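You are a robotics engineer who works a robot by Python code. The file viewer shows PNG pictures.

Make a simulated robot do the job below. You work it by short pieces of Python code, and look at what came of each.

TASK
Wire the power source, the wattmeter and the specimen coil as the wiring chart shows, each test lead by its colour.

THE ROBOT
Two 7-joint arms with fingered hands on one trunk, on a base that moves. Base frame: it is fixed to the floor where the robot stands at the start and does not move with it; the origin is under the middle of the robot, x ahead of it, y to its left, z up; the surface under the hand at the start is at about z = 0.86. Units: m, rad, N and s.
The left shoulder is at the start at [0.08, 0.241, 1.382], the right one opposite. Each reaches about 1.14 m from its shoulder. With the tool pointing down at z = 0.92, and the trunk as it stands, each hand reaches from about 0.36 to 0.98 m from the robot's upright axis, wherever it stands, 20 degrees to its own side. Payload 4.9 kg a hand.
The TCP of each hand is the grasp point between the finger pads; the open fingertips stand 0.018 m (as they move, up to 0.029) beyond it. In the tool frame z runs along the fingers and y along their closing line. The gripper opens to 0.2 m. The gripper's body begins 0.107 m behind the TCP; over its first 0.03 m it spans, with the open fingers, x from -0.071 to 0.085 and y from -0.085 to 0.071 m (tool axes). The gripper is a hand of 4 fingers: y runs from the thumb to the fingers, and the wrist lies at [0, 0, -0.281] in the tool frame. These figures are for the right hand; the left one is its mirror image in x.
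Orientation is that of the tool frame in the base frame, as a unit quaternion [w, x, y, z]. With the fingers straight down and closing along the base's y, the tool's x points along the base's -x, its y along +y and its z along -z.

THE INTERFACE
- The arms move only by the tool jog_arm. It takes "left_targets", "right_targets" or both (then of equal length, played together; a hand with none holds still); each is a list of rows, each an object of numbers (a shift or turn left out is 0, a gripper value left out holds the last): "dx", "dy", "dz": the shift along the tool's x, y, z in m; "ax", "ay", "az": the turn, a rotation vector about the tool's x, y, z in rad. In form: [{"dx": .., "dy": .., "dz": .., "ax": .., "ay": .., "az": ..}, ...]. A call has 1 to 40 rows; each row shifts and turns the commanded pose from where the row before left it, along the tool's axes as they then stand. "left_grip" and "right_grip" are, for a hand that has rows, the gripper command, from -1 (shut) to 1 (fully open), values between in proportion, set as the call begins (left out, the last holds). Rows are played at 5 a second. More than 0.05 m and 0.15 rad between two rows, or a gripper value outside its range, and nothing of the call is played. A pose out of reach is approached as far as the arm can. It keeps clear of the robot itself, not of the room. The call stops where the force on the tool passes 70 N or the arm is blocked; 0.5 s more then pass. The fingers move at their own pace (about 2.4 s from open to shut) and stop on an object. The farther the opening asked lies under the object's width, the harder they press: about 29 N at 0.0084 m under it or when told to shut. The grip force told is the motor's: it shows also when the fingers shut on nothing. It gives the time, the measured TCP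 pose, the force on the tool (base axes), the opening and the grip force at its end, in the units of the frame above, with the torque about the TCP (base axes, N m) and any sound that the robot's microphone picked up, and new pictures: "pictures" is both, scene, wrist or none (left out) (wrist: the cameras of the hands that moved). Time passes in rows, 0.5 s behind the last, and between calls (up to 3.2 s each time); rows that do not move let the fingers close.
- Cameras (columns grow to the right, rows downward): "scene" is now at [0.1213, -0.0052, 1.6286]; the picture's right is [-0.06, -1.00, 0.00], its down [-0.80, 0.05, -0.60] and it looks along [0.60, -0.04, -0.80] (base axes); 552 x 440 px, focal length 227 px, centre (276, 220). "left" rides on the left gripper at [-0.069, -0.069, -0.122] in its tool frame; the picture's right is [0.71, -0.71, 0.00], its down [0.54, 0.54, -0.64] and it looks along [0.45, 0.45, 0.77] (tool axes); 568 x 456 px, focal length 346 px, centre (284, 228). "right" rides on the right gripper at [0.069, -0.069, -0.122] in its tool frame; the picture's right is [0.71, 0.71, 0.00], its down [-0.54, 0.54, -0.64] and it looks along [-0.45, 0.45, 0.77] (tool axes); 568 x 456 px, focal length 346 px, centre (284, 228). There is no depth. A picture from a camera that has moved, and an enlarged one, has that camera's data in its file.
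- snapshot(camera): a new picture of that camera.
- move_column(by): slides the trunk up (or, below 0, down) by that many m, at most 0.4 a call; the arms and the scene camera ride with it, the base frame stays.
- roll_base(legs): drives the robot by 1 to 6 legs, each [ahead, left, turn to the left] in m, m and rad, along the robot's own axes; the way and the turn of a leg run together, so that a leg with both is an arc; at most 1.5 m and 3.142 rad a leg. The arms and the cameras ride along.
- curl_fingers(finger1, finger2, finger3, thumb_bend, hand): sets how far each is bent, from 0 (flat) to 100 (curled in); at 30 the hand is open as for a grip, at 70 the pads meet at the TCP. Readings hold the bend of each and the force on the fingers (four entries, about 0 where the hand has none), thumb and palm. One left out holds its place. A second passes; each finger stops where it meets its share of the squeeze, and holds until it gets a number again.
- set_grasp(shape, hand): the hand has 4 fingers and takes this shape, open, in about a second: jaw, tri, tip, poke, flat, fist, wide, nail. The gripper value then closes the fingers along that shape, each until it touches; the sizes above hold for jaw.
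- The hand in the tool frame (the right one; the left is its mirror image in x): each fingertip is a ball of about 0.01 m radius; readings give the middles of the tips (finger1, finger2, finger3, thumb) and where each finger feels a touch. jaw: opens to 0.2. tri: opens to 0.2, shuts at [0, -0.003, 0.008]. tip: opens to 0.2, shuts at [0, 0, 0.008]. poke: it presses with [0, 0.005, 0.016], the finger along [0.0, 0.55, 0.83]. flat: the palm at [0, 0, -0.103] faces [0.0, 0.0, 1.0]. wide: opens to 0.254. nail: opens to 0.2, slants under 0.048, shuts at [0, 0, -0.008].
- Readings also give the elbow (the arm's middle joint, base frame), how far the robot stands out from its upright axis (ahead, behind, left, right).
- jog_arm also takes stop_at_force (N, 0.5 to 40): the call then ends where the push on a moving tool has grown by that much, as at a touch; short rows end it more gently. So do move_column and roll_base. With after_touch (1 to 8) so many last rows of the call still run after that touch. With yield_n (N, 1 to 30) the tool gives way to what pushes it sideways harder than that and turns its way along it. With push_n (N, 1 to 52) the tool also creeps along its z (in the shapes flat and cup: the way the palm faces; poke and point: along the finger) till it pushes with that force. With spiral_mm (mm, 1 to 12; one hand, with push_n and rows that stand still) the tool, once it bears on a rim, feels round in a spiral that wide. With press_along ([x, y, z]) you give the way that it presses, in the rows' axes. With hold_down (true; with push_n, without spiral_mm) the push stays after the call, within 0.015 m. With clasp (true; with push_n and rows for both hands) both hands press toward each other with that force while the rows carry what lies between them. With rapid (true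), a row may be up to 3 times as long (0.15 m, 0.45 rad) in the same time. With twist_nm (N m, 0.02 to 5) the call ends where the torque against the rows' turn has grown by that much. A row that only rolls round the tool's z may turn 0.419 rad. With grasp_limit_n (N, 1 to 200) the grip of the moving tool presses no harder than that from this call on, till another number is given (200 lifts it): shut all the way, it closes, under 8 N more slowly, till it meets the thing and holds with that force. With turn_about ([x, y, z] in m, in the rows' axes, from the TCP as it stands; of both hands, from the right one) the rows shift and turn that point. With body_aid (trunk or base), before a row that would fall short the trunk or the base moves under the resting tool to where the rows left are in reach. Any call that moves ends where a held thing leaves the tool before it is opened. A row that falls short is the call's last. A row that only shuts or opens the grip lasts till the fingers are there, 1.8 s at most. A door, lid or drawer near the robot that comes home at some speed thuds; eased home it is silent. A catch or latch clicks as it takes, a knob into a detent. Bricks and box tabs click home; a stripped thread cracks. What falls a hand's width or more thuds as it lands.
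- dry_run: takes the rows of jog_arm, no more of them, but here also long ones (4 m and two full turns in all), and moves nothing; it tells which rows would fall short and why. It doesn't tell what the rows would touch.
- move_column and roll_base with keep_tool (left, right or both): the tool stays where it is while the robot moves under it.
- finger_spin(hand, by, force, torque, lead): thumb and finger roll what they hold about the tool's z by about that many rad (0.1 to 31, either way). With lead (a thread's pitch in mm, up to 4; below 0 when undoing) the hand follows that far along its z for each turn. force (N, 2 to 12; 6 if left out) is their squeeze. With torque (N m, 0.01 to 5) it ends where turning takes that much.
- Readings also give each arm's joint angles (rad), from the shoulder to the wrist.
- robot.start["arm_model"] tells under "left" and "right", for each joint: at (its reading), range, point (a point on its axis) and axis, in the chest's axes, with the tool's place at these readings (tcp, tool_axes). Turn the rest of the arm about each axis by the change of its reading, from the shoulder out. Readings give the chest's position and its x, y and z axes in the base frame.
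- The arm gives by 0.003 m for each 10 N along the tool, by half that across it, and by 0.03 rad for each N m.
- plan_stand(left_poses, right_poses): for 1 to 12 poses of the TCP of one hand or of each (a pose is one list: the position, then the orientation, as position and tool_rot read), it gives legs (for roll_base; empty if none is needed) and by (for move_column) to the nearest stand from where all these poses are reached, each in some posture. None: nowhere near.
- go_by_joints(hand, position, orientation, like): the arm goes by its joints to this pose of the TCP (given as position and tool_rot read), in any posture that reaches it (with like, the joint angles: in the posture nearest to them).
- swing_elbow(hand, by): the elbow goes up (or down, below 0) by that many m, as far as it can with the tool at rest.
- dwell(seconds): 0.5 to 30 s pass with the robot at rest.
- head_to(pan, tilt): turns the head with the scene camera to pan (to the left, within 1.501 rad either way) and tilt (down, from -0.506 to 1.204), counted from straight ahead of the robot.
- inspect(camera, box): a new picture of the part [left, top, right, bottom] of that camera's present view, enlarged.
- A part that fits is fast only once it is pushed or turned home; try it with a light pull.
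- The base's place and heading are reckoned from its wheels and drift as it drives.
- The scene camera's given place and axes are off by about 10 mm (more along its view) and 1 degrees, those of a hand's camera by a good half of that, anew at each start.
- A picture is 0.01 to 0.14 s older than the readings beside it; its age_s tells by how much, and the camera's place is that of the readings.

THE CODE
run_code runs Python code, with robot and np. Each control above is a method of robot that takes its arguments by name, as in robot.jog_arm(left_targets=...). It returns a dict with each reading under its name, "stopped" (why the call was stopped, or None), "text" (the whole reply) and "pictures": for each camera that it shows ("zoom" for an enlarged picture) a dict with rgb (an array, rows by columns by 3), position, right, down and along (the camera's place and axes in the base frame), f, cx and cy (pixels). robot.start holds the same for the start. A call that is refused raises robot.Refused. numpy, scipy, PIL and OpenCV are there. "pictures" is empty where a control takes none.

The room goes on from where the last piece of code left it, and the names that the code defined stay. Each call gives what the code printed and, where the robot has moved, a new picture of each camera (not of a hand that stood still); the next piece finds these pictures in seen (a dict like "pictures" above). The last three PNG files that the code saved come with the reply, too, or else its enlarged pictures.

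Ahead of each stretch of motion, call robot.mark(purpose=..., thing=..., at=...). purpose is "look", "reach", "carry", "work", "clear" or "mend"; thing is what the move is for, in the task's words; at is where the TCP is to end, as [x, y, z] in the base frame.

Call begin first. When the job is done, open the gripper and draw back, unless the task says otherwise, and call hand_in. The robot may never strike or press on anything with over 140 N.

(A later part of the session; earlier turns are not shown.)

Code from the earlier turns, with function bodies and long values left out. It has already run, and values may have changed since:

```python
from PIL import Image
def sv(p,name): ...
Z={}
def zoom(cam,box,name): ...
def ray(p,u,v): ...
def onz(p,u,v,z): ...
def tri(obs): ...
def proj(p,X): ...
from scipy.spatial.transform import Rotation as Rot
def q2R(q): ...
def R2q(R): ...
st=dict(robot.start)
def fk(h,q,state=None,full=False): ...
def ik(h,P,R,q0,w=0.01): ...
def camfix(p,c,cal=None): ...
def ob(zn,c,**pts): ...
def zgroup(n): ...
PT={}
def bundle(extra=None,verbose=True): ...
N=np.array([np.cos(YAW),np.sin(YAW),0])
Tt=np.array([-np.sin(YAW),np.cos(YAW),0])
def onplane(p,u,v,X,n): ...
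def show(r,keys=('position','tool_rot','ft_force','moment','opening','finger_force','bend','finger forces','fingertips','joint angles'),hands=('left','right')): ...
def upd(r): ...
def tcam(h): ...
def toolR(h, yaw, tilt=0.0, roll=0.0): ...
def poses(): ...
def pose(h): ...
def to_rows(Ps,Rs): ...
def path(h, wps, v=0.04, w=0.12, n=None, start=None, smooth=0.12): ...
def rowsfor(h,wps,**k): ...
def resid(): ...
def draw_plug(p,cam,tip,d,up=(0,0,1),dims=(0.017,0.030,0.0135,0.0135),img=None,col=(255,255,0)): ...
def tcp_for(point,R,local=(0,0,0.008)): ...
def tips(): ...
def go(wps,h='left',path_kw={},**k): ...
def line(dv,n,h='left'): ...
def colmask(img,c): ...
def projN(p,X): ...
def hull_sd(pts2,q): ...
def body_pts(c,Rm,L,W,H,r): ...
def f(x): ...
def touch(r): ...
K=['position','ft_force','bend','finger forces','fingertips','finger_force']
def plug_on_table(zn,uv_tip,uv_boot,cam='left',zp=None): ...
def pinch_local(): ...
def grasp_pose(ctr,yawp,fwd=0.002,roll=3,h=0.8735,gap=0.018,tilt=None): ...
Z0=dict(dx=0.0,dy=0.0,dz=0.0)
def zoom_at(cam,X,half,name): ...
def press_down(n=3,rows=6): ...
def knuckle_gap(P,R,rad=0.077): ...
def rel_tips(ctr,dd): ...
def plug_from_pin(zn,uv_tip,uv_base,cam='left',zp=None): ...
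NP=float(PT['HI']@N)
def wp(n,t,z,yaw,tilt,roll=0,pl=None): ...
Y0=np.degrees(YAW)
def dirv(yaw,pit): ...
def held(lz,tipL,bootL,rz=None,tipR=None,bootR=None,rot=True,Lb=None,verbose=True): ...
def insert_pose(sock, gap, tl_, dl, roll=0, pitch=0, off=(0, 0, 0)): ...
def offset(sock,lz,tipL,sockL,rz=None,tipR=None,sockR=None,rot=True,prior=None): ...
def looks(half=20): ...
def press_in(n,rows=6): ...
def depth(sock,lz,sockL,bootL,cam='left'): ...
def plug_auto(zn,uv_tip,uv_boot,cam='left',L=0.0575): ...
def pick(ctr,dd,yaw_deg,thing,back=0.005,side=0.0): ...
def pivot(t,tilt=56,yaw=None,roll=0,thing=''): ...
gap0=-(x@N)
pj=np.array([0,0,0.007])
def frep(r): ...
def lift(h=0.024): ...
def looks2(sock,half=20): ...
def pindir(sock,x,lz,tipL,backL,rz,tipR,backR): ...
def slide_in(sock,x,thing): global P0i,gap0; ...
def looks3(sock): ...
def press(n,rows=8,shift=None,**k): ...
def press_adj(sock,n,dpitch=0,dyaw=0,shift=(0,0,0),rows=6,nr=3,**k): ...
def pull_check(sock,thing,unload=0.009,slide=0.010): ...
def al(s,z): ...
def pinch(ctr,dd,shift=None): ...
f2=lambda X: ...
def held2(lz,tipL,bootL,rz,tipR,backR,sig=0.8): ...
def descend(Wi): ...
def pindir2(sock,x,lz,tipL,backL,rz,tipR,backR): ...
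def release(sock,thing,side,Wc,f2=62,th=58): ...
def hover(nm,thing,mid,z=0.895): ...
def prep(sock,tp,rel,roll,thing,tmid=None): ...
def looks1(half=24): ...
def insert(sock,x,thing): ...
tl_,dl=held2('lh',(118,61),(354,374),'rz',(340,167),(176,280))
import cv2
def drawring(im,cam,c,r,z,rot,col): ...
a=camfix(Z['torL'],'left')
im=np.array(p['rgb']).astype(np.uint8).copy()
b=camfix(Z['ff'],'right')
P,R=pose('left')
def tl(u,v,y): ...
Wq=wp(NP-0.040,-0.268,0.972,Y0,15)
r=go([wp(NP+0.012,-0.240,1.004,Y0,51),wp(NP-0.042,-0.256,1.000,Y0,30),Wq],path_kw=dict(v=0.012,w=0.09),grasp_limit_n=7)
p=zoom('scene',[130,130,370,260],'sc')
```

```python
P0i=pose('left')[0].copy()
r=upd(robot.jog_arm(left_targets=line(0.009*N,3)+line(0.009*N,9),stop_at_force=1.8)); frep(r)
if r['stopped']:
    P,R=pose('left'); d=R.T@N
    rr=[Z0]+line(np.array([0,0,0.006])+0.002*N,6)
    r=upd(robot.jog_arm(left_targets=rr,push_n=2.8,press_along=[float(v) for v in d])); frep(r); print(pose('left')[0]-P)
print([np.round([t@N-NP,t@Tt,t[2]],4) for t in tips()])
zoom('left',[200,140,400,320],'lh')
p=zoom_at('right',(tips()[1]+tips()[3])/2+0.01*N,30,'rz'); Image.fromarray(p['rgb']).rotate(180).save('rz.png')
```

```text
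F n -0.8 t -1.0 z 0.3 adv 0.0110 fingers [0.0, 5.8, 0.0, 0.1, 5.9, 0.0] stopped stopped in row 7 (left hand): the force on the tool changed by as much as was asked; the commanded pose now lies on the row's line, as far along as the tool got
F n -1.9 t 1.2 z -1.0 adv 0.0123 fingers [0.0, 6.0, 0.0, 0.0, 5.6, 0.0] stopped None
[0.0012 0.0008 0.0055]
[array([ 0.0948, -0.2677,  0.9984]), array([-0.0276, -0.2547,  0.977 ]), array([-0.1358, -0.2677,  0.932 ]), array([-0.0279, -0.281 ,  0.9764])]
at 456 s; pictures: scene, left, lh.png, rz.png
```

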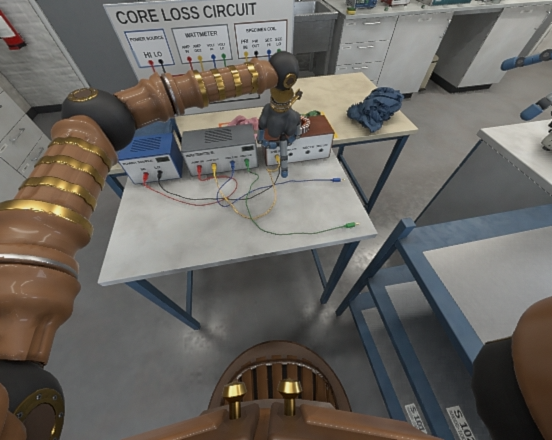

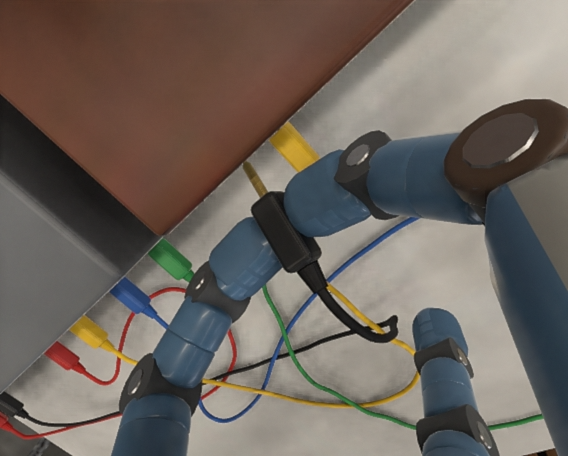

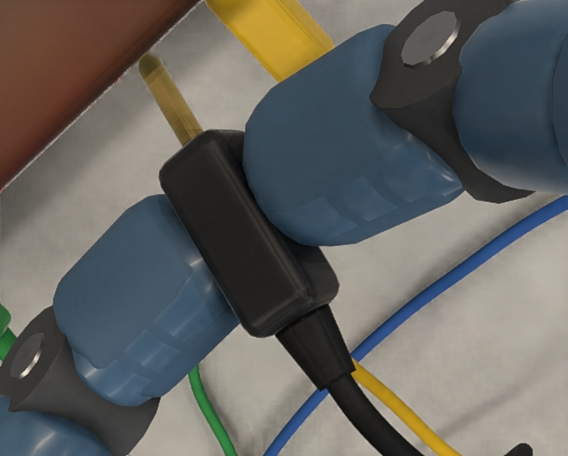

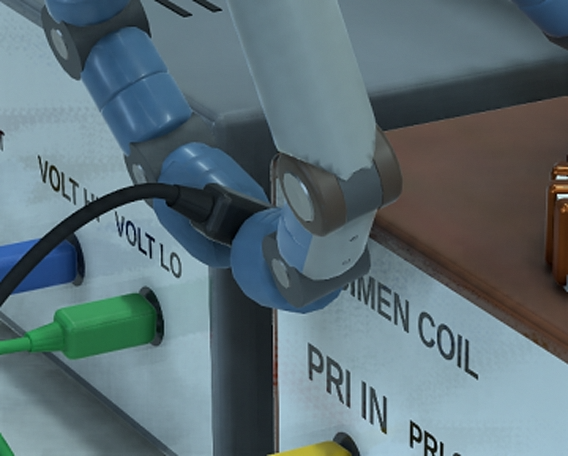

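```python
tl_,dl=held2('lh',(146,55),(336,381),'rz',(240,219),(168,195),sig=3)
tl2,dl2=held('lh',(146,55),(336,381))
```

```text
tip [ 0.846  -0.1539  0.964 ] yaw 5.3 pitch -26.3 | pinch behind tip 0.0299 off [-0.0003 -0.0003 -0.0006] | rel 41.8 res [-0.  -0.1  0.2  0.   0.5  0.3  0.3]
tip [ 0.8472 -0.1596  0.9767] yaw -4.5 pitch -5.6 | pinch behind tip 0.0282 off axis [-0.0002  0.0007 -0.0028] | rel tilt 21.2 res [-0.  -0.2  0.5  0.   1.1 -1.7  1. ]
at 456 s; pictures: none, as the robot has not moved
```

```python
P,R=pose('left'); d=R.T@N
r=upd(robot.jog_arm(left_targets=line(np.array([0,0,0.0058])+0.003*N,6),push_n=2.2,press_along=[float(v) for v in d])); frep(r); print(pose('left')[0]-P)
print([np.round([t@N-NP,t@Tt,t[2]],4) for t in tips()])
zoom('left',[200,140,400,320],'lh')
p=zoom_at('right',(tips()[1]+tips()[3])/2+0.0*N,24,'rz'); Image.fromarray(p['rgb']).rotate(180).save('rz.png')
```

```text
F n -2.6 t 0.7 z 0.3 adv 0.0152 fingers [0.0, 6.0, 0.0, 0.0, 5.9, 0.0] stopped None
[ 0.0031 -0.0013  0.0051]
[array([ 0.0976, -0.2694,  1.0035]), array([-0.0247, -0.2564,  0.9821]), array([-0.1329, -0.2694,  0.9371]), array([-0.025 , -0.2827,  0.9815])]
at 458 s; pictures: scene, left, lh.png, rz.png
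```

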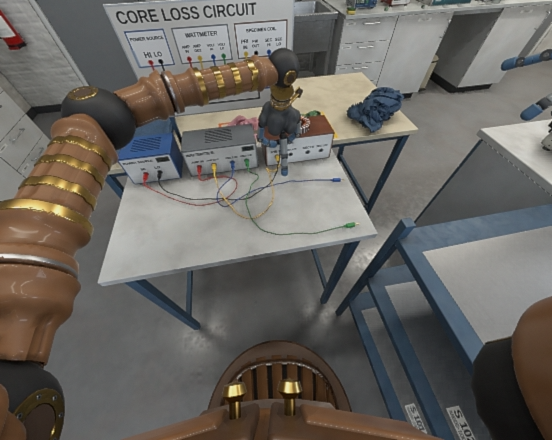

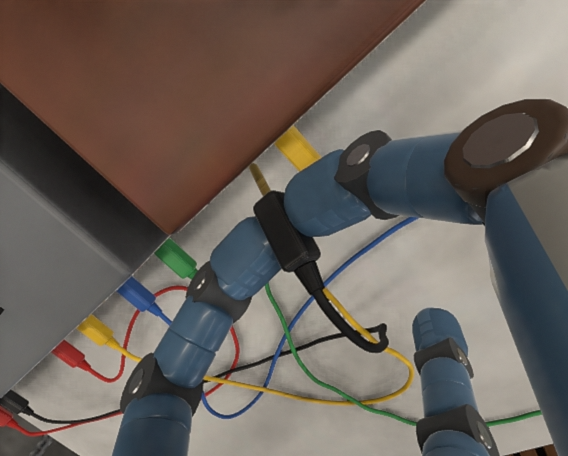

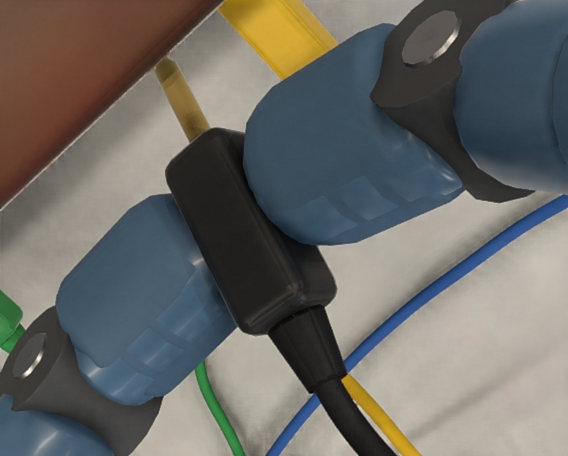

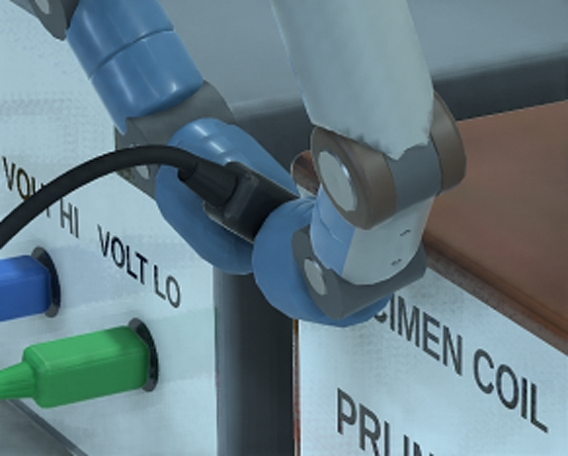

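```python
tl_,dl=held2('lh',(163,61),(326,385),'rz',(290,228),(190,170),sig=2)
```

```text
tip [ 0.8465 -0.1542  0.9647] yaw 6.8 pitch -36.4 | pinch behind tip 0.03 off [-0.0004 -0.0009 -0.0007] | rel 51.9 res [-0.1 -0.2  0.4  0.1  0.9  0.4  0.6]
at 458 s; pictures: none, as the robot has not moved
```

```python
ts=PT['POUT']@Tt
robot.mark(purpose='carry',thing='black test lead (second plug) to coil PRI OUT',at=list(map(float,wp(NP-0.037,ts,0.9035,Y0,53,12)[0])))
r=go([wp(NP-0.045,-0.275,0.990,Y0,22),wp(NP-0.050,-0.308,0.992,Y0,52,5)],path_kw=dict(v=0.012,w=0.10),grasp_limit_n=20)
print(r['left_finger forces'],r['left_opening'],np.linalg.norm(tips()[1]-tips()[3]))
if r['left_finger forces'][1]>8 and r['left_opening']>0.002:
    r=upd(robot.curl_fingers(finger1=0,finger3=69,hand='left')); print(r['left_bend'],r['left_finger forces'])
    r=go([wp(NP-0.052,ts,0.972,Y0,53,12)],path_kw=dict(n=8),grasp_limit_n=200); print(r['left_bend'],r['left_finger forces'])
    r=upd(robot.curl_fingers(finger3=70,hand='left')); show(r,hands=['left'],keys=K); touch(r); print(tips())
looks1(30)
```

```text
rows 10 stopped None err [0.0004 0.0018 0.0007] [0.003 0.    0.002] F [-1.0, 0.2, -1.0]
[0.0, 17.3, 0.1, 0.0, 17.3, 0.0] 0.0061 0.02500499950009996
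[11.0, 74.0, 39.0, 63.0] [0.0, 17.3, 0.0, 0.1, 17.2, 0.1]
rows 8 stopped None err [ 0.0003 -0.0015  0.0004] [-0.004 -0.     0.005] F [-0.2, 0.8, 0.9]
[0.0, 74.0, 51.0, 63.0] [0.0, 17.4, 0.0, 0.1, 17.2, 0.1]
t 464.6 stopped None
  left position [0.8085, -0.2132, 0.9681]
  left ft_force [-0.5, 0.4, 0.0]
  left bend [5.0, 73.0, 60.0, 63.0]
  left finger forces [0.0, 19.0, 0.0, 0.0, 19.0, 0.0]
  left fingertips [[-0.14, 0.0004, -0.0095], [-0.0001, 0.0142, -0.0069], [0.0288, 0.0006, 0.0151], [0.0002, -0.0102, -0.0097]]
  left finger_force 18.6
['left_touch: [-, [-0.0002, 0.0097, -0.0071], -, [0.0005, -0.0043, -0.0092]]']
[array([ 0.8878, -0.2255,  1.0832]), array([ 0.8012, -0.2011,  0.9751]), array([ 0.8023, -0.2069,  0.9368]), array([ 0.8023, -0.2254,  0.9716])]
at 465 s; pictures: scene, left, lh.png, rz.png
```

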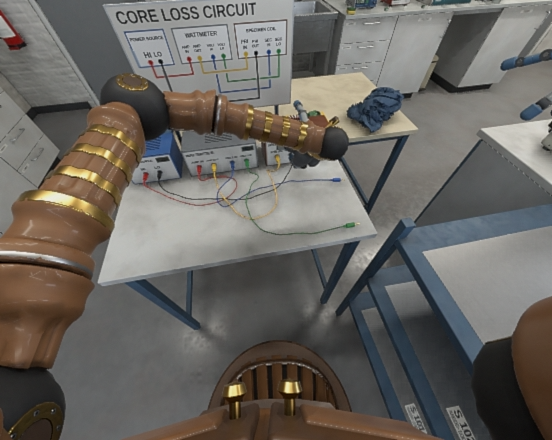

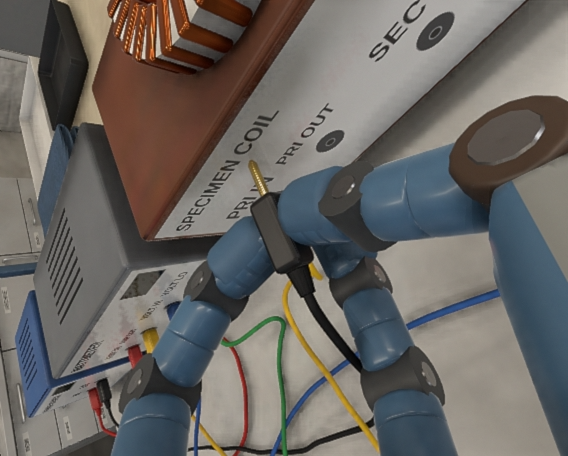

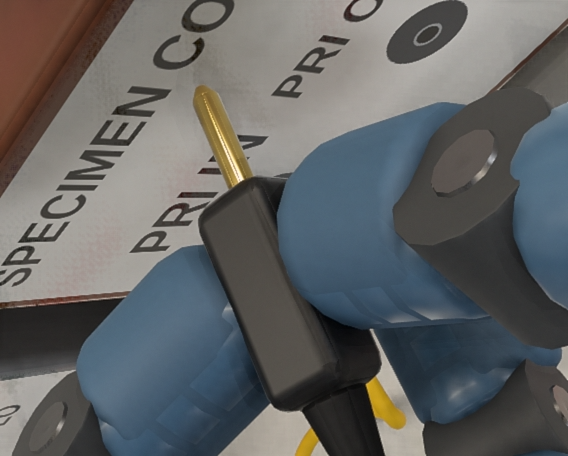

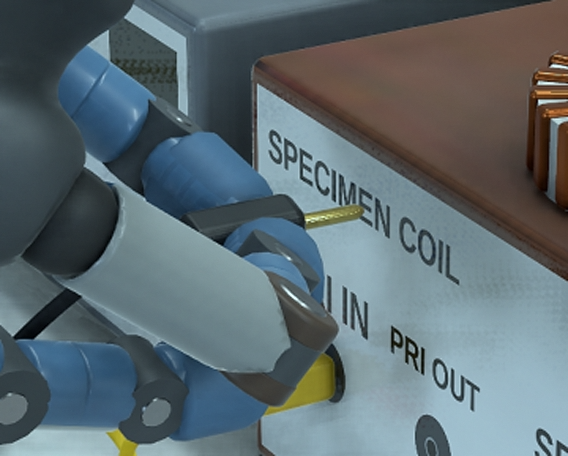

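```python
r=upd(robot.curl_fingers(finger3=69,hand='left')); show(r,hands=['left'],keys=K); touch(r)
zoom('left',[200,140,400,320],'lh')
p=zoom_at('right',(tips()[1]+tips()[3])/2+0.005*N,24,'rz'); Image.fromarray(p['rgb']).rotate(180).save('rz.png')
```

```text
t 465.4 stopped None
  left position [0.8085, -0.2133, 0.9681]
  left ft_force [-0.2, -1.0, 0.2]
  left bend [5.0, 73.0, 69.0, 63.0]
  left finger forces [0.0, 19.1, 0.0, 0.1, 19.0, 0.0]
  left fingertips [[-0.14, 0.0004, -0.0095], [-0.0001, 0.0142, -0.0069], [0.0119, 0.0004, 0.0094], [0.0002, -0.0102, -0.0097]]
  left finger_force 18.9
['left_touch: [-, [0.0002, 0.0086, -0.0072], -, [0.0005, -0.0043, -0.0089]]']
at 465 s; pictures: scene, lh.png, rz.png
```

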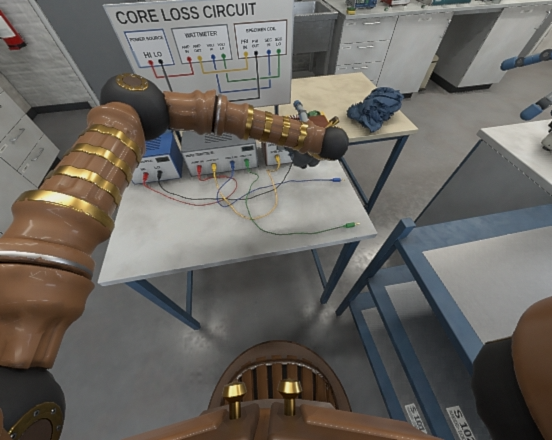

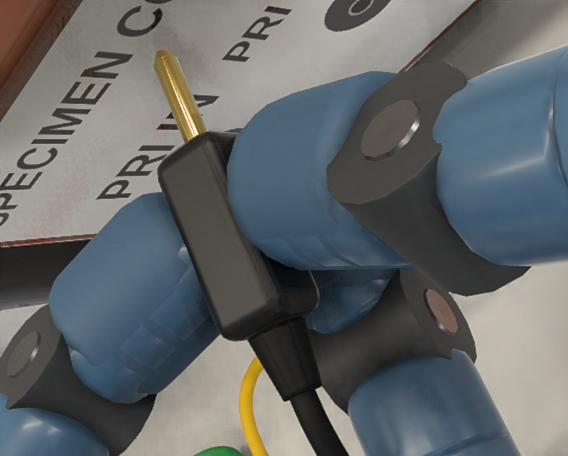

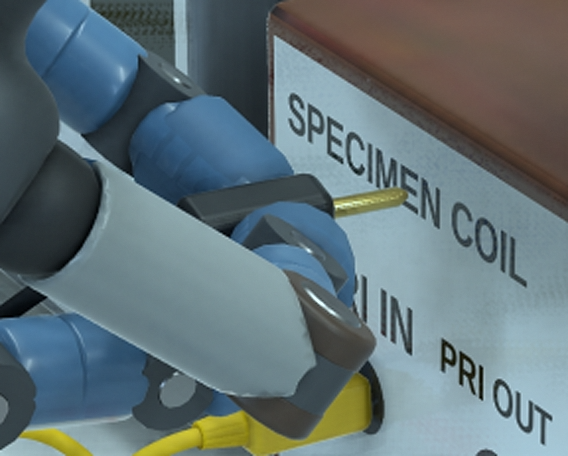

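```python
tl_,dl=held2('lh',(162,51),(301,394),'rz',(408,195),(334,208))
def clear(W,adv):
    P,R=W; P=P+adv*N; f=lambda v:(lambda X:np.round([X@N-NP,X@Tt,X[2]],4))(P+R@np.array(v))
    out={k:f(v) for k,v in dict(ftip=(-.140,0,-.0095),fdip=(-.1225,0,-.028),fpip=(-.096,0,-.058),rtip=(.012,0,.009),rpip=(.063,0,-.045),f2tip=(0,.014,-.007),f2dip=(0,.046,-.013),thtip=(0,-.01,-.01),thpip=(0,-.075,-.048)).items()}
    for k,v in out.items(): print(' ',k,v,('r from toroid %.3f'%np.hypot(v[0]+NP-0.882,v[1]+0.357)) if k[0]=='f' and k[1]!='2' else '')
Wi=insert_pose('POUT',0.007,tl_,dl,13,pitch=1.0,off=(0,0,0.002))
print(np.degrees(Rot.from_matrix(Wi[1]@pose('left')[1].T).as_rotvec()),knuckle_gap(*Wi)); clear(Wi,0.0); print(); clear(Wi,0.027)
```

```text
tip [ 0.8327 -0.2131  0.9754] yaw 0.3 pitch 2.0 | pinch behind tip 0.031 off [ 0.    -0.    -0.001] | rel 49.4 res [-0.  -0.1  0.2  0.   0.3  0.3  0.1]
[0.6963 1.0192 7.6067] 0.047568184286660556
  ftip [ 0.0484 -0.3365  1.0128] r from toroid 0.026
  fdip [ 0.0232 -0.3394  1.0104] r from toroid 0.045
  fpip [-0.0164 -0.3443  1.0079] r from toroid 0.082
  rtip [-0.0335 -0.3187  0.8846] 
  rpip [-0.1069 -0.3272  0.8777] 
  f2tip [-0.04   -0.3101  0.9065] 
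  f2dip [-0.0488 -0.2806  0.9172] 
  thtip [-0.0391 -0.334   0.9031] 
  thpip [-0.0594 -0.406   0.9115] 

  ftip [ 0.0754 -0.3365  1.0128] r from toroid 0.023
  fdip [ 0.0502 -0.3394  1.0104] r from toroid 0.023
  fpip [ 0.0106 -0.3443  1.0079] r from toroid 0.055
  rtip [-0.0065 -0.3187  0.8846] 
  rpip [-0.0799 -0.3272  0.8777] 
  f2tip [-0.013  -0.3101  0.9065] 
  f2dip [-0.0218 -0.2806  0.9172] 
  thtip [-0.0121 -0.334   0.9031] 
  thpip [-0.0324 -0.406   0.9115]
at 465 s; pictures: none, as the robot has not moved
```

```python
Wi=insert_pose('POUT',0.007,tl_,dl,13,pitch=1.5,off=(0,0,0.002))
robot.mark(purpose='carry',thing='black test lead (second plug) to coil PRI OUT',at=list(map(float,Wi[0])))
r=go([(Wi[0]-0.006*N+[0,0,0.016],Wi[1]),Wi],path_kw=dict(v=0.005),stop_at_force=4)
show(r,hands=['left'],keys=K); touch(r)
p=zoom_at('right',0.86*N-0.34*Tt+[0,0,1.0],40,'tor'); Image.fromarray(p['rgb']).rotate(180).save('tor.png')
looks2('POUT',28)
```

```text
rows 17 stopped None err [-0.0016  0.0022 -0.0002] [ 0.004  0.004 -0.006] F [-0.5, 0.2, -0.2]
t 469.1 stopped None
  left position [0.8199, -0.2087, 0.8989]
  left ft_force [-0.5, 0.2, -0.2]
  left bend [5.0, 73.0, 69.0, 63.0]
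  left finger forces [0.0, 19.0, 0.1, 0.0, 19.0, 0.1]
  left fingertips [[-0.14, 0.0004, -0.0095], [-0.0001, 0.0142, -0.0069], [0.0126, -0.0007, 0.0074], [0.0002, -0.0102, -0.0097]]
  left finger_force 18.6
['left_touch: [-, [-0.0003, 0.009, -0.0066], -, [-0.0003, -0.0039, -0.0091]]']
at 469 s; pictures: scene, left, tor.png, rz.png, lt.png
```

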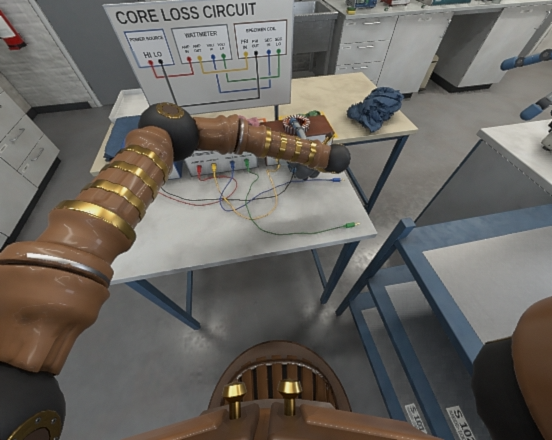

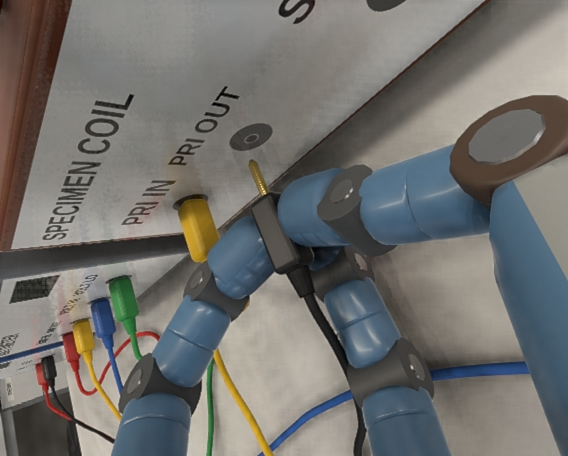

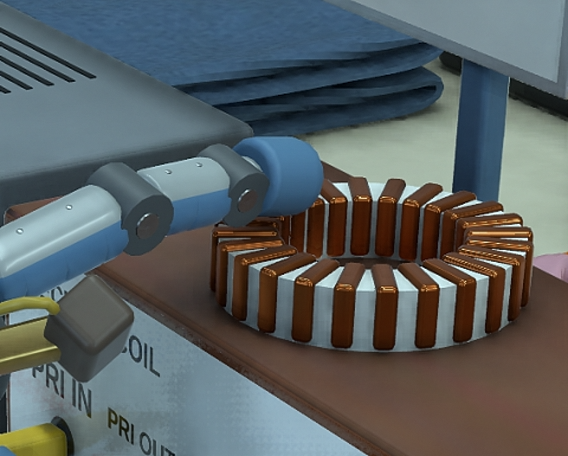

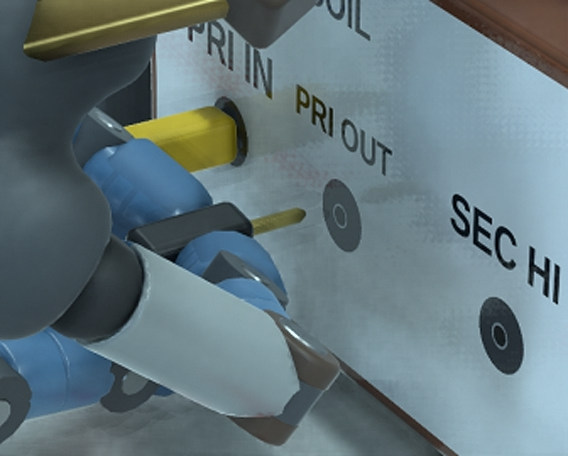

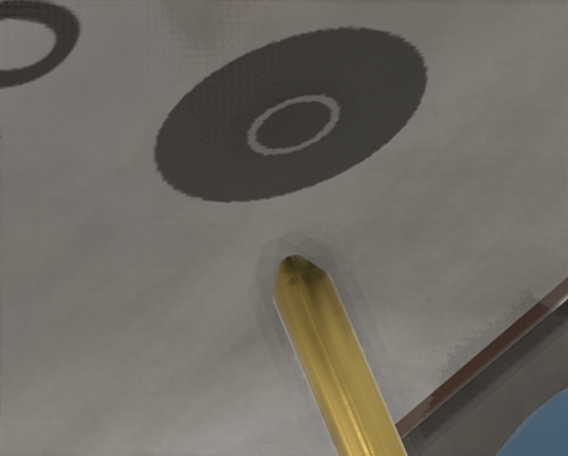

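```python
x=offset('POUT','lt',(293,260),(293,125),'rz',(305,213),(340,216))
q=pindir2('POUT',x,'lt',(293,260),(373,455),'rz',(305,213),(250,228))
```

```text
socket seen at [ 0.0006 -0.0041  0.0021] px err [  9.9 -41. ]
tip - socket: n -0.0084  t 0.0027  z 0.0017 res [-0.  -0.2  0.5 -0.1]
pin yaw err -1.0 pitch 2.6
at 469 s; pictures: none, as the robot has not moved
```

```python
r=slide_in('POUT',x,'black test lead plug into coil PRI OUT')
print([np.round([t@N-NP,t@Tt,t[2]],4) for t in tips()])
p=zoom_at('right',0.86*N-0.34*Tt+[0,0,1.0],40,'tor'); Image.fromarray(p['rgb']).rotate(180).save('tor.png')
p=zoom_at('right',PT['POUT']-0.015*N,28,'rz'); Image.fromarray(p['rgb']).rotate(180).save('rz.png')
zoom('left',[180,140,390,320],'lh')
```

```text
gap0 0.0084
F n -7.8 t 1.0 z 1.3 adv 0.0210 fingers [0.0, 21.6, 0.0, 0.0, 20.1, 0.1] stopped None
['left_touch: [-, [0.0001, 0.0086, -0.008], -, [-0.0003, -0.004, -0.0099]]']
[array([ 0.0674, -0.3406,  1.0125]), array([-0.0207, -0.3131,  0.9055]), array([-0.0151, -0.3228,  0.8842]), array([-0.021 , -0.3361,  0.903 ])]
at 471 s; pictures: scene, left, tor.png, rz.png, lh.png
```

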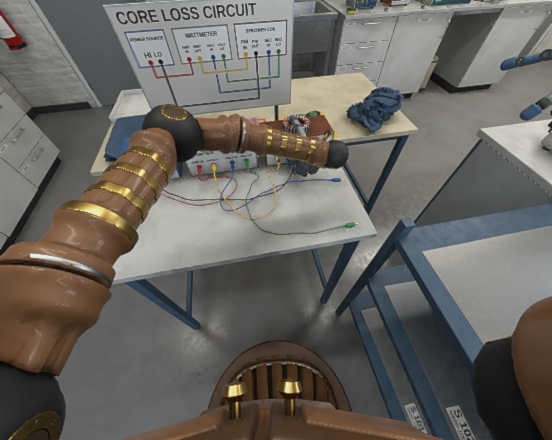

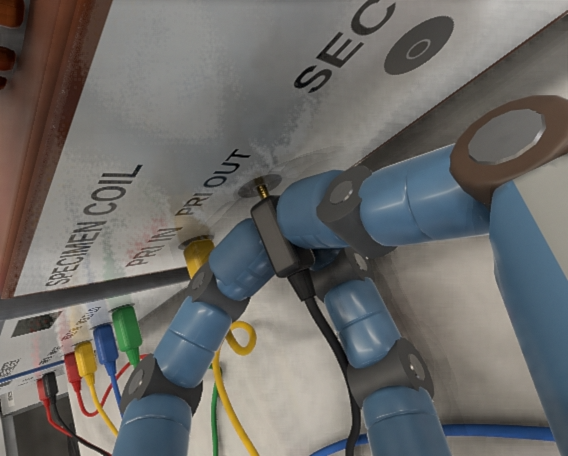

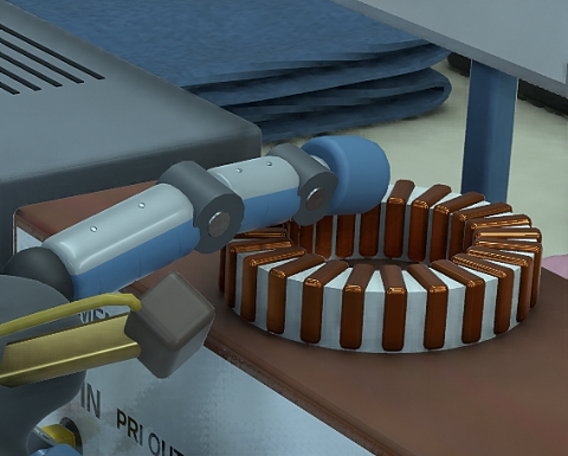

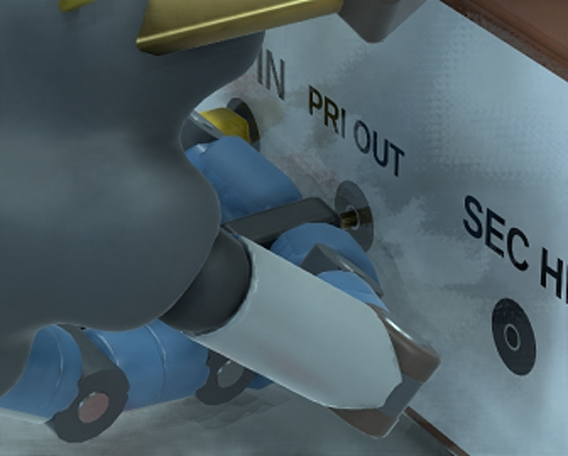

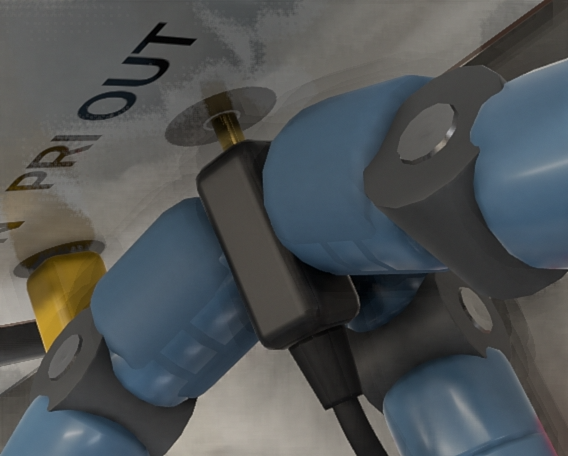

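```python
r=press(19,7,shift=0.0005*Tt+np.array([0,0,0.0007])); touch(r); print('beyond first touch',round((pose('left')[0]-P0i)@N-gap0,4))
print([np.round([t@N-NP,t@Tt,t[2]],4) for t in tips()])
p=zoom_at('right',PT['POUT']-0.015*N,28,'rz'); Image.fromarray(p['rgb']).rotate(180).save('rz.png')
zoom('left',[180,140,390,320],'lh')
```

```text
F n -18.9 t 2.2 z 1.2 adv 0.0268 fingers [0.0, 21.6, 12.7, 0.1, 18.4, 0.0] stopped None
  mean n -17.5 t 1.5 z 1.4 moment [-0.04, 0.21, -0.02]
['left_touch: [-, [0.0007, 0.0098, -0.008], [0.0119, -0.0057, 0.0194], [0.0006, -0.0026, -0.0112]]']
beyond first touch 0.0184
[array([ 0.0737, -0.3395,  1.0127]), array([-0.0148, -0.3115,  0.905 ]), array([-0.0095, -0.3209,  0.8844]), array([-0.0145, -0.3346,  0.9047])]
at 474 s; pictures: scene, left, rz.png, lh.png
```

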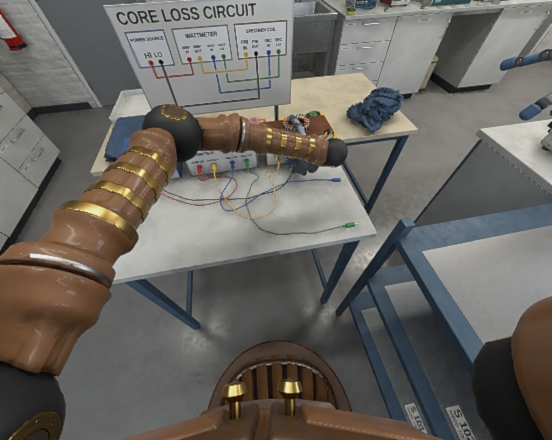

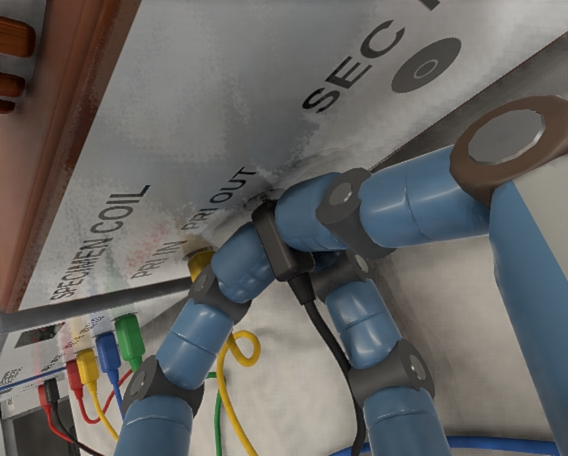

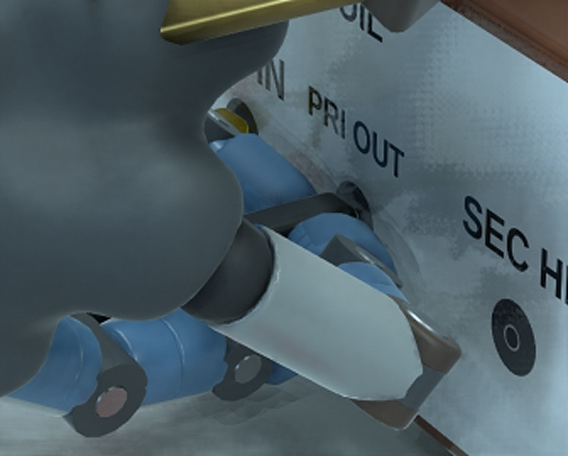

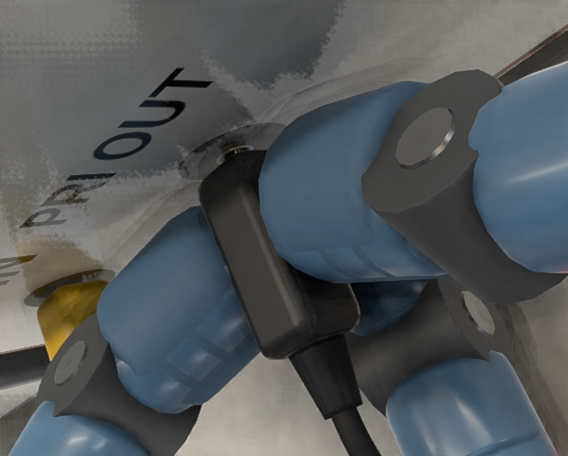

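```python
robot.mark(purpose='mend',thing='black plug in PRI OUT: shift the grip back, then press home',at=list(map(float,pose('left')[0]-0.011*N)))
r=upd(robot.jog_arm(left_targets=line(-0.0085*N-0.0007*Tt,3)+[Z0]*4,grasp_limit_n=2.5)); frep(r)
if max(r['left_finger forces'][1],r['left_finger forces'][4])>5:
    r=upd(robot.jog_arm(left_targets=[Z0]*4)); frep(r)
r=upd(robot.jog_arm(left_targets=line(-0.011*N,5),stop_at_force=6)); frep(r)
print([np.round([t@N-NP,t@Tt,t[2]],4) for t in tips()])
p=zoom_at('right',PT['POUT']-0.015*N,28,'rz'); Image.fromarray(p['rgb']).rotate(180).save('rz.png')
zoom('left',[180,140,390,320],'lh')
```

```text
F n -2.7 t -1.8 z 0.0 adv 0.0259 fingers [0.0, 7.8, 0.1, 0.1, 9.3, 0.0] stopped None
F n -1.6 t -2.1 z 0.3 adv 0.0259 fingers [0.1, 7.8, 0.0, 0.1, 9.3, 0.0] stopped None
F n -1.0 t -0.8 z 0.7 adv 0.0232 fingers [0.0, 7.9, 0.1, 0.0, 8.6, 0.0] stopped stopped in row 4 (left hand): the force on the tool changed by as much as was asked; the commanded pose now lies on the row's line, as far along as the tool got
[array([ 0.069 , -0.3379,  1.0135]), array([-0.0183, -0.3103,  0.9057]), array([-0.0132, -0.3209,  0.8846]), array([-0.018 , -0.335 ,  0.9042])]
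at 478 s; pictures: scene, left, rz.png, lh.png
```

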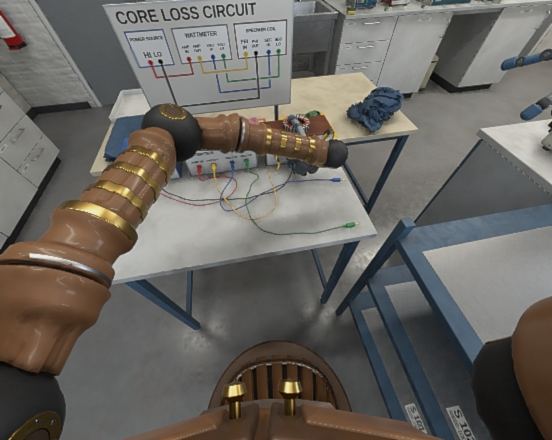

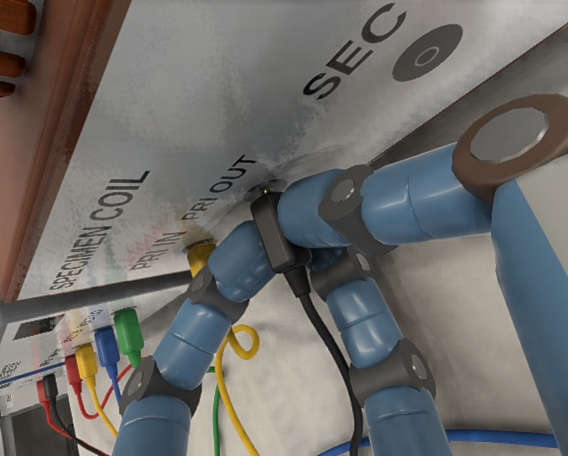

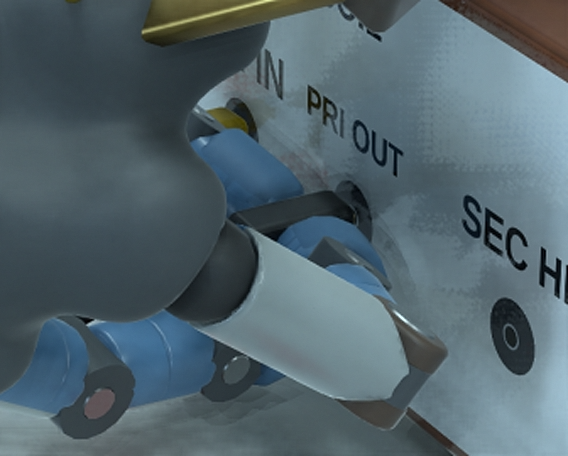

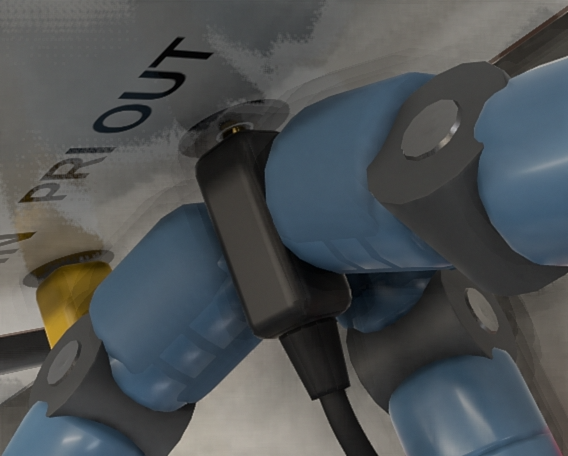

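```python
r=upd(robot.jog_arm(left_targets=line(-0.013*N,6),stop_at_force=11,grasp_limit_n=1)); frep(r)
print([np.round([t@N-NP,t@Tt,t[2]],4) for t in tips()])
p=zoom_at('right',PT['POUT']-0.015*N,28,'rz'); Image.fromarray(p['rgb']).rotate(180).save('rz.png')
zoom('left',[180,120,390,300],'lh')
```

```text
F n 3.9 t -0.4 z 0.2 adv 0.0113 fingers [0.0, 3.4, 0.1, 0.0, 3.9, 0.0] stopped None
[array([ 0.0578, -0.3382,  1.0124]), array([-0.0292, -0.3087,  0.9052]), array([-0.0251, -0.3216,  0.8838]), array([-0.0293, -0.3358,  0.902 ])]
at 479 s; pictures: scene, left, rz.png, lh.png
```

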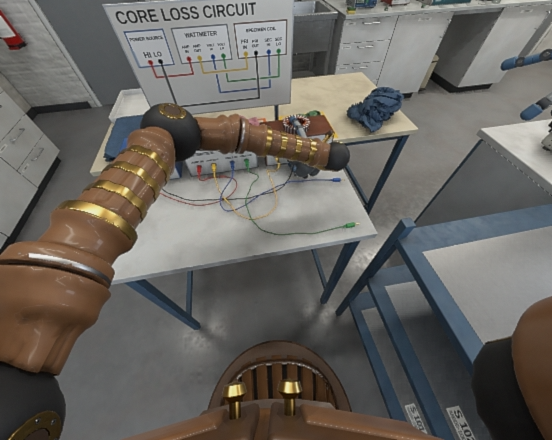

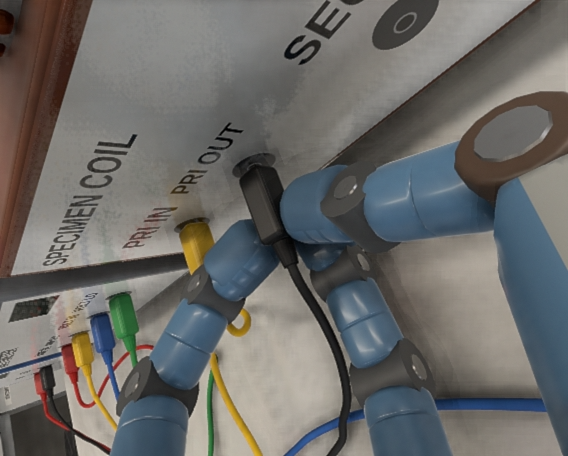

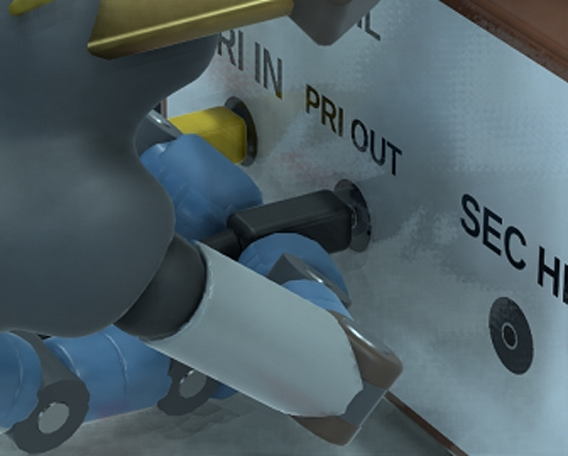

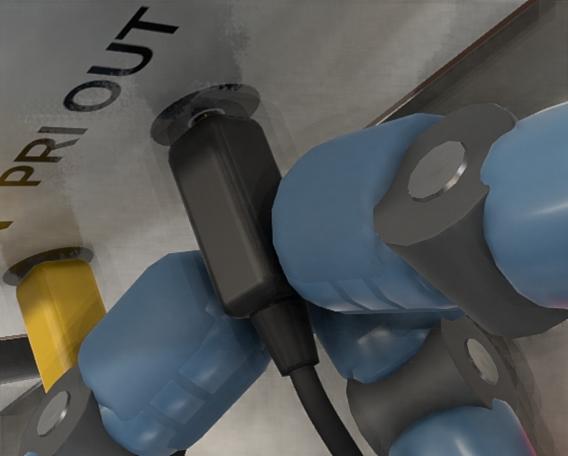

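```python
r=upd(robot.jog_arm(left_targets=line(0.002*N,2)+[Z0]*4,grasp_limit_n=24)); frep(r)
if min(r['left_finger forces'][1],r['left_finger forces'][4])>12:
    robot.mark(purpose='work',thing='press black plug home in coil PRI OUT',at=list(map(float,pose('left')[0]+0.007*N)))
    F=np.array(r['left_ft_force']); lat=F-(F@N)*N
    r=press(19,8,shift=np.clip(lat*0.0005,-0.0015,0.0015)); touch(r)
print([np.round([t@N-NP,t@Tt,t[2]],4) for t in tips()])
p=zoom_at('right',PT['POUT']-0.015*N,28,'rz'); Image.fromarray(p['rgb']).rotate(180).save('rz.png')
zoom('left',[180,120,390,300],'lh')
```

```text
F n 1.7 t 0.3 z 0.7 adv 0.0119 fingers [0.0, 3.8, 0.0, 0.1, 4.0, 0.1] stopped None
[array([ 0.058 , -0.3382,  1.0124]), array([-0.0292, -0.3092,  0.9056]), array([-0.0246, -0.3216,  0.8836]), array([-0.0288, -0.3358,  0.9018])]
at 480 s; pictures: scene, rz.png, lh.png
```

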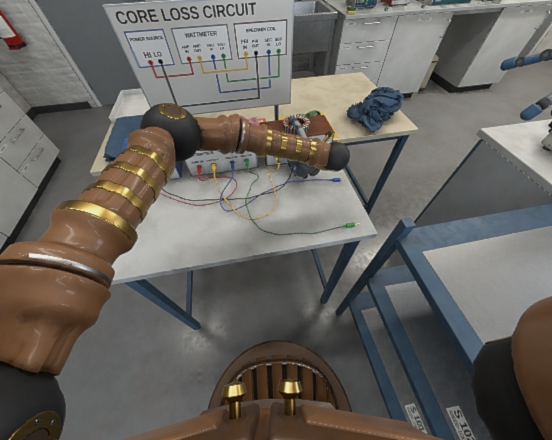

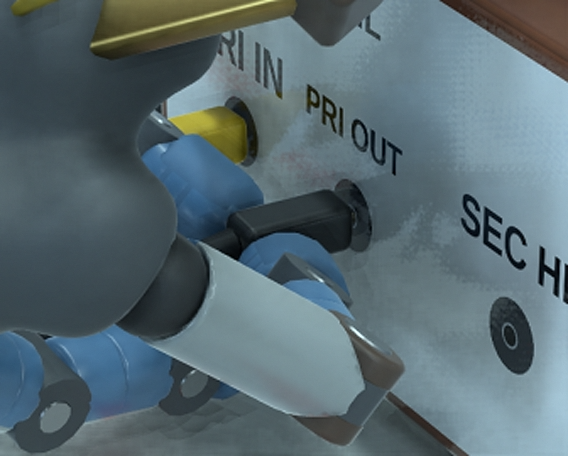

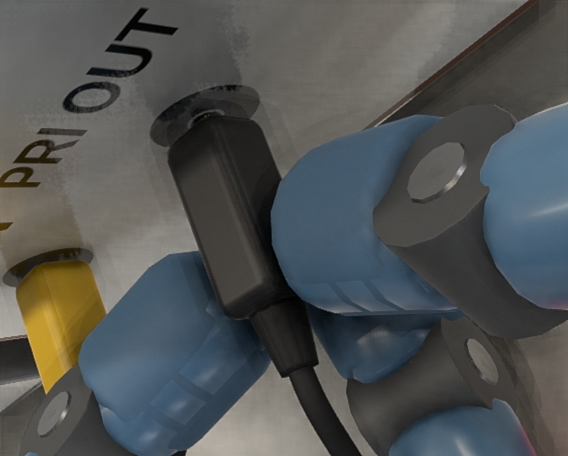

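```python
Wb=wp(NP-0.042,ts-0.001,0.9055,Y0-4,52,7,pl=pj)
robot.mark(purpose='mend',thing='press black plug home in coil PRI OUT (fingers behind its shoulder)',at=list(map(float,Wb[0])))
r=upd(robot.curl_fingers(finger2=64,thumb_bend=62,finger3=65,hand='left')); frep(r); print(r['left_bend'])
r=go([Wb],path_kw=dict(v=0.006,w=0.06),grasp_limit_n=20); print(r['left_bend'],r['left_fingertips'])
r=upd(robot.curl_fingers(finger2=72,thumb_bend=70,hand='left'))
show(r,hands=['left'],keys=K); touch(r); print([np.round([t@N-NP,t@Tt-ts,t[2]],4) for t in tips()])
p=zoom_at('right',PT['POUT']-0.025*N,30,'rz'); Image.fromarray(p['rgb']).rotate(180).save('rz.png')
zoom('left',[180,90,390,270],'lh')
```

```text
F n 0.2 t 0.4 z -0.6 adv 0.0115 fingers [0.0, 0.0, 0.1, 0.0, 0.0, 0.0] stopped None
[5.0, 70.0, 65.0, 62.0]
rows 7 stopped None err [ 0.0011  0.0001 -0.0012] [ 0.001 -0.003 -0.001] F [0.2, 0.1, -0.2]
[5.0, 64.0, 65.0, 62.0] [[-0.14, 0.0004, -0.0095], [-0.001, 0.025, 0.0084], [0.0222, -0.0004, 0.0075], [-0.0004, -0.0305, 0.0087]]
t 484.5 stopped None
  left position [0.8082, -0.2139, 0.9082]
  left ft_force [0.1, 0.6, 0.4]
  left bend [5.0, 69.0, 65.0, 70.0]
  left finger forces [0.0, 2.6, 0.1, 0.0, 2.0, 0.1]
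  left fingertips [[-0.14, 0.0004, -0.0095], [0.0008, 0.0113, 0.008], [0.0222, -0.0004, 0.0075], [0.0006, -0.0119, 0.0089]]
  left finger_force 2.4
['left_touch: [-, [-0.0013, 0.0033, 0.0091], -, [-0.0014, -0.0028, 0.0089]]']
[array([ 0.0311, -0.0204,  1.0237]), array([-0.0397,  0.0104,  0.9041]), array([-0.0539,  0.0018,  0.8862]), array([-0.0404, -0.0126,  0.9008])]
at 484 s; pictures: scene, left, rz.png, lh.png
```

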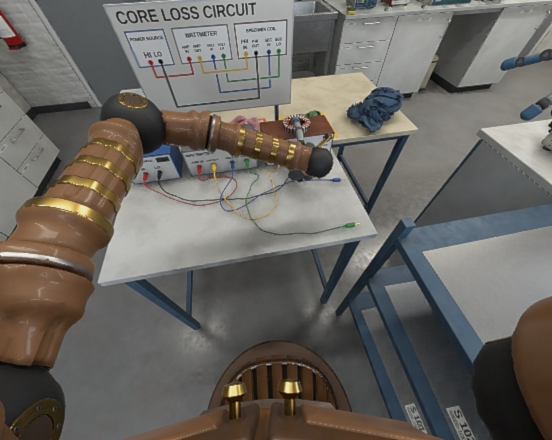

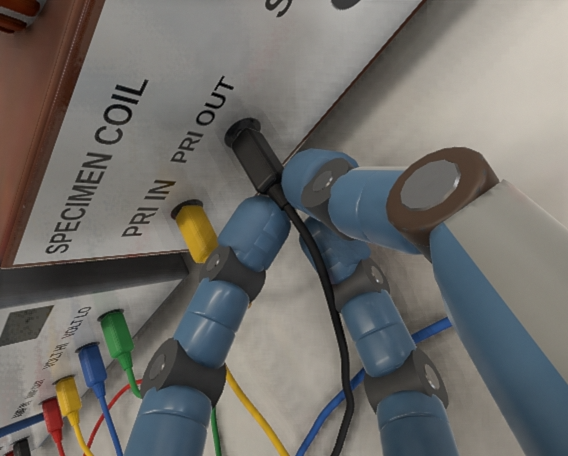

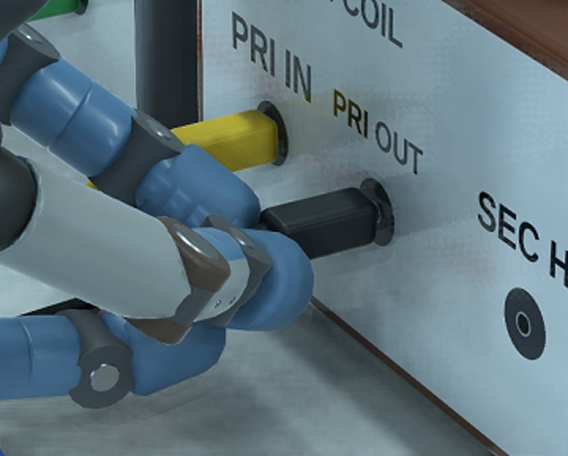

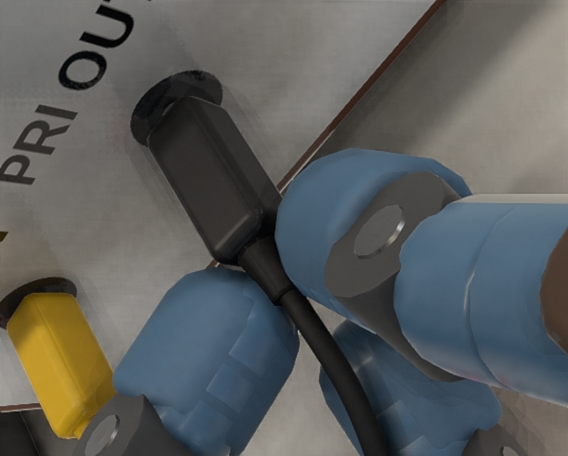

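```python
r=upd(robot.curl_fingers(finger2=78,thumb_bend=74,hand='left')); P0i=pose('left')[0].copy(); frep(r)
robot.mark(purpose='work',thing='press black plug home in coil PRI OUT',at=list(map(float,P0i+0.007*N)))
r=press(19,8,shift=-0.003*Tt+np.array([0,0,0.0018])); touch(r)
print([np.round([t@N-NP,t@Tt-ts,t[2]],4) for t in tips()])
p=zoom_at('right',PT['POUT']-0.025*N,30,'rz'); Image.fromarray(p['rgb']).rotate(180).save('rz.png')
zoom('left',[180,90,390,270],'lh')
```

```text
F n 2.9 t -6.2 z 0.4 adv 0.0000 fingers [0.0, 10.7, 0.1, 0.0, 14.3, 0.1] stopped None
F n -17.6 t -6.6 z 0.7 adv 0.0070 fingers [0.0, 15.0, 0.1, 0.0, 16.4, 0.1] stopped None
  mean n -16.4 t -4.3 z -0.4 moment [-0.06, 0.14, 0.04]
['left_touch: [-, [0.0048, 0.0123, 0.0122], -, [-0.0009, 0.0031, 0.0097]]']
[array([ 0.0403, -0.028 ,  1.0237]), array([-0.0376,  0.005 ,  0.9008]), array([-0.0467, -0.0054,  0.887 ]), array([-0.0362, -0.0092,  0.9078])]
at 488 s; pictures: scene, left, rz.png, lh.png
```

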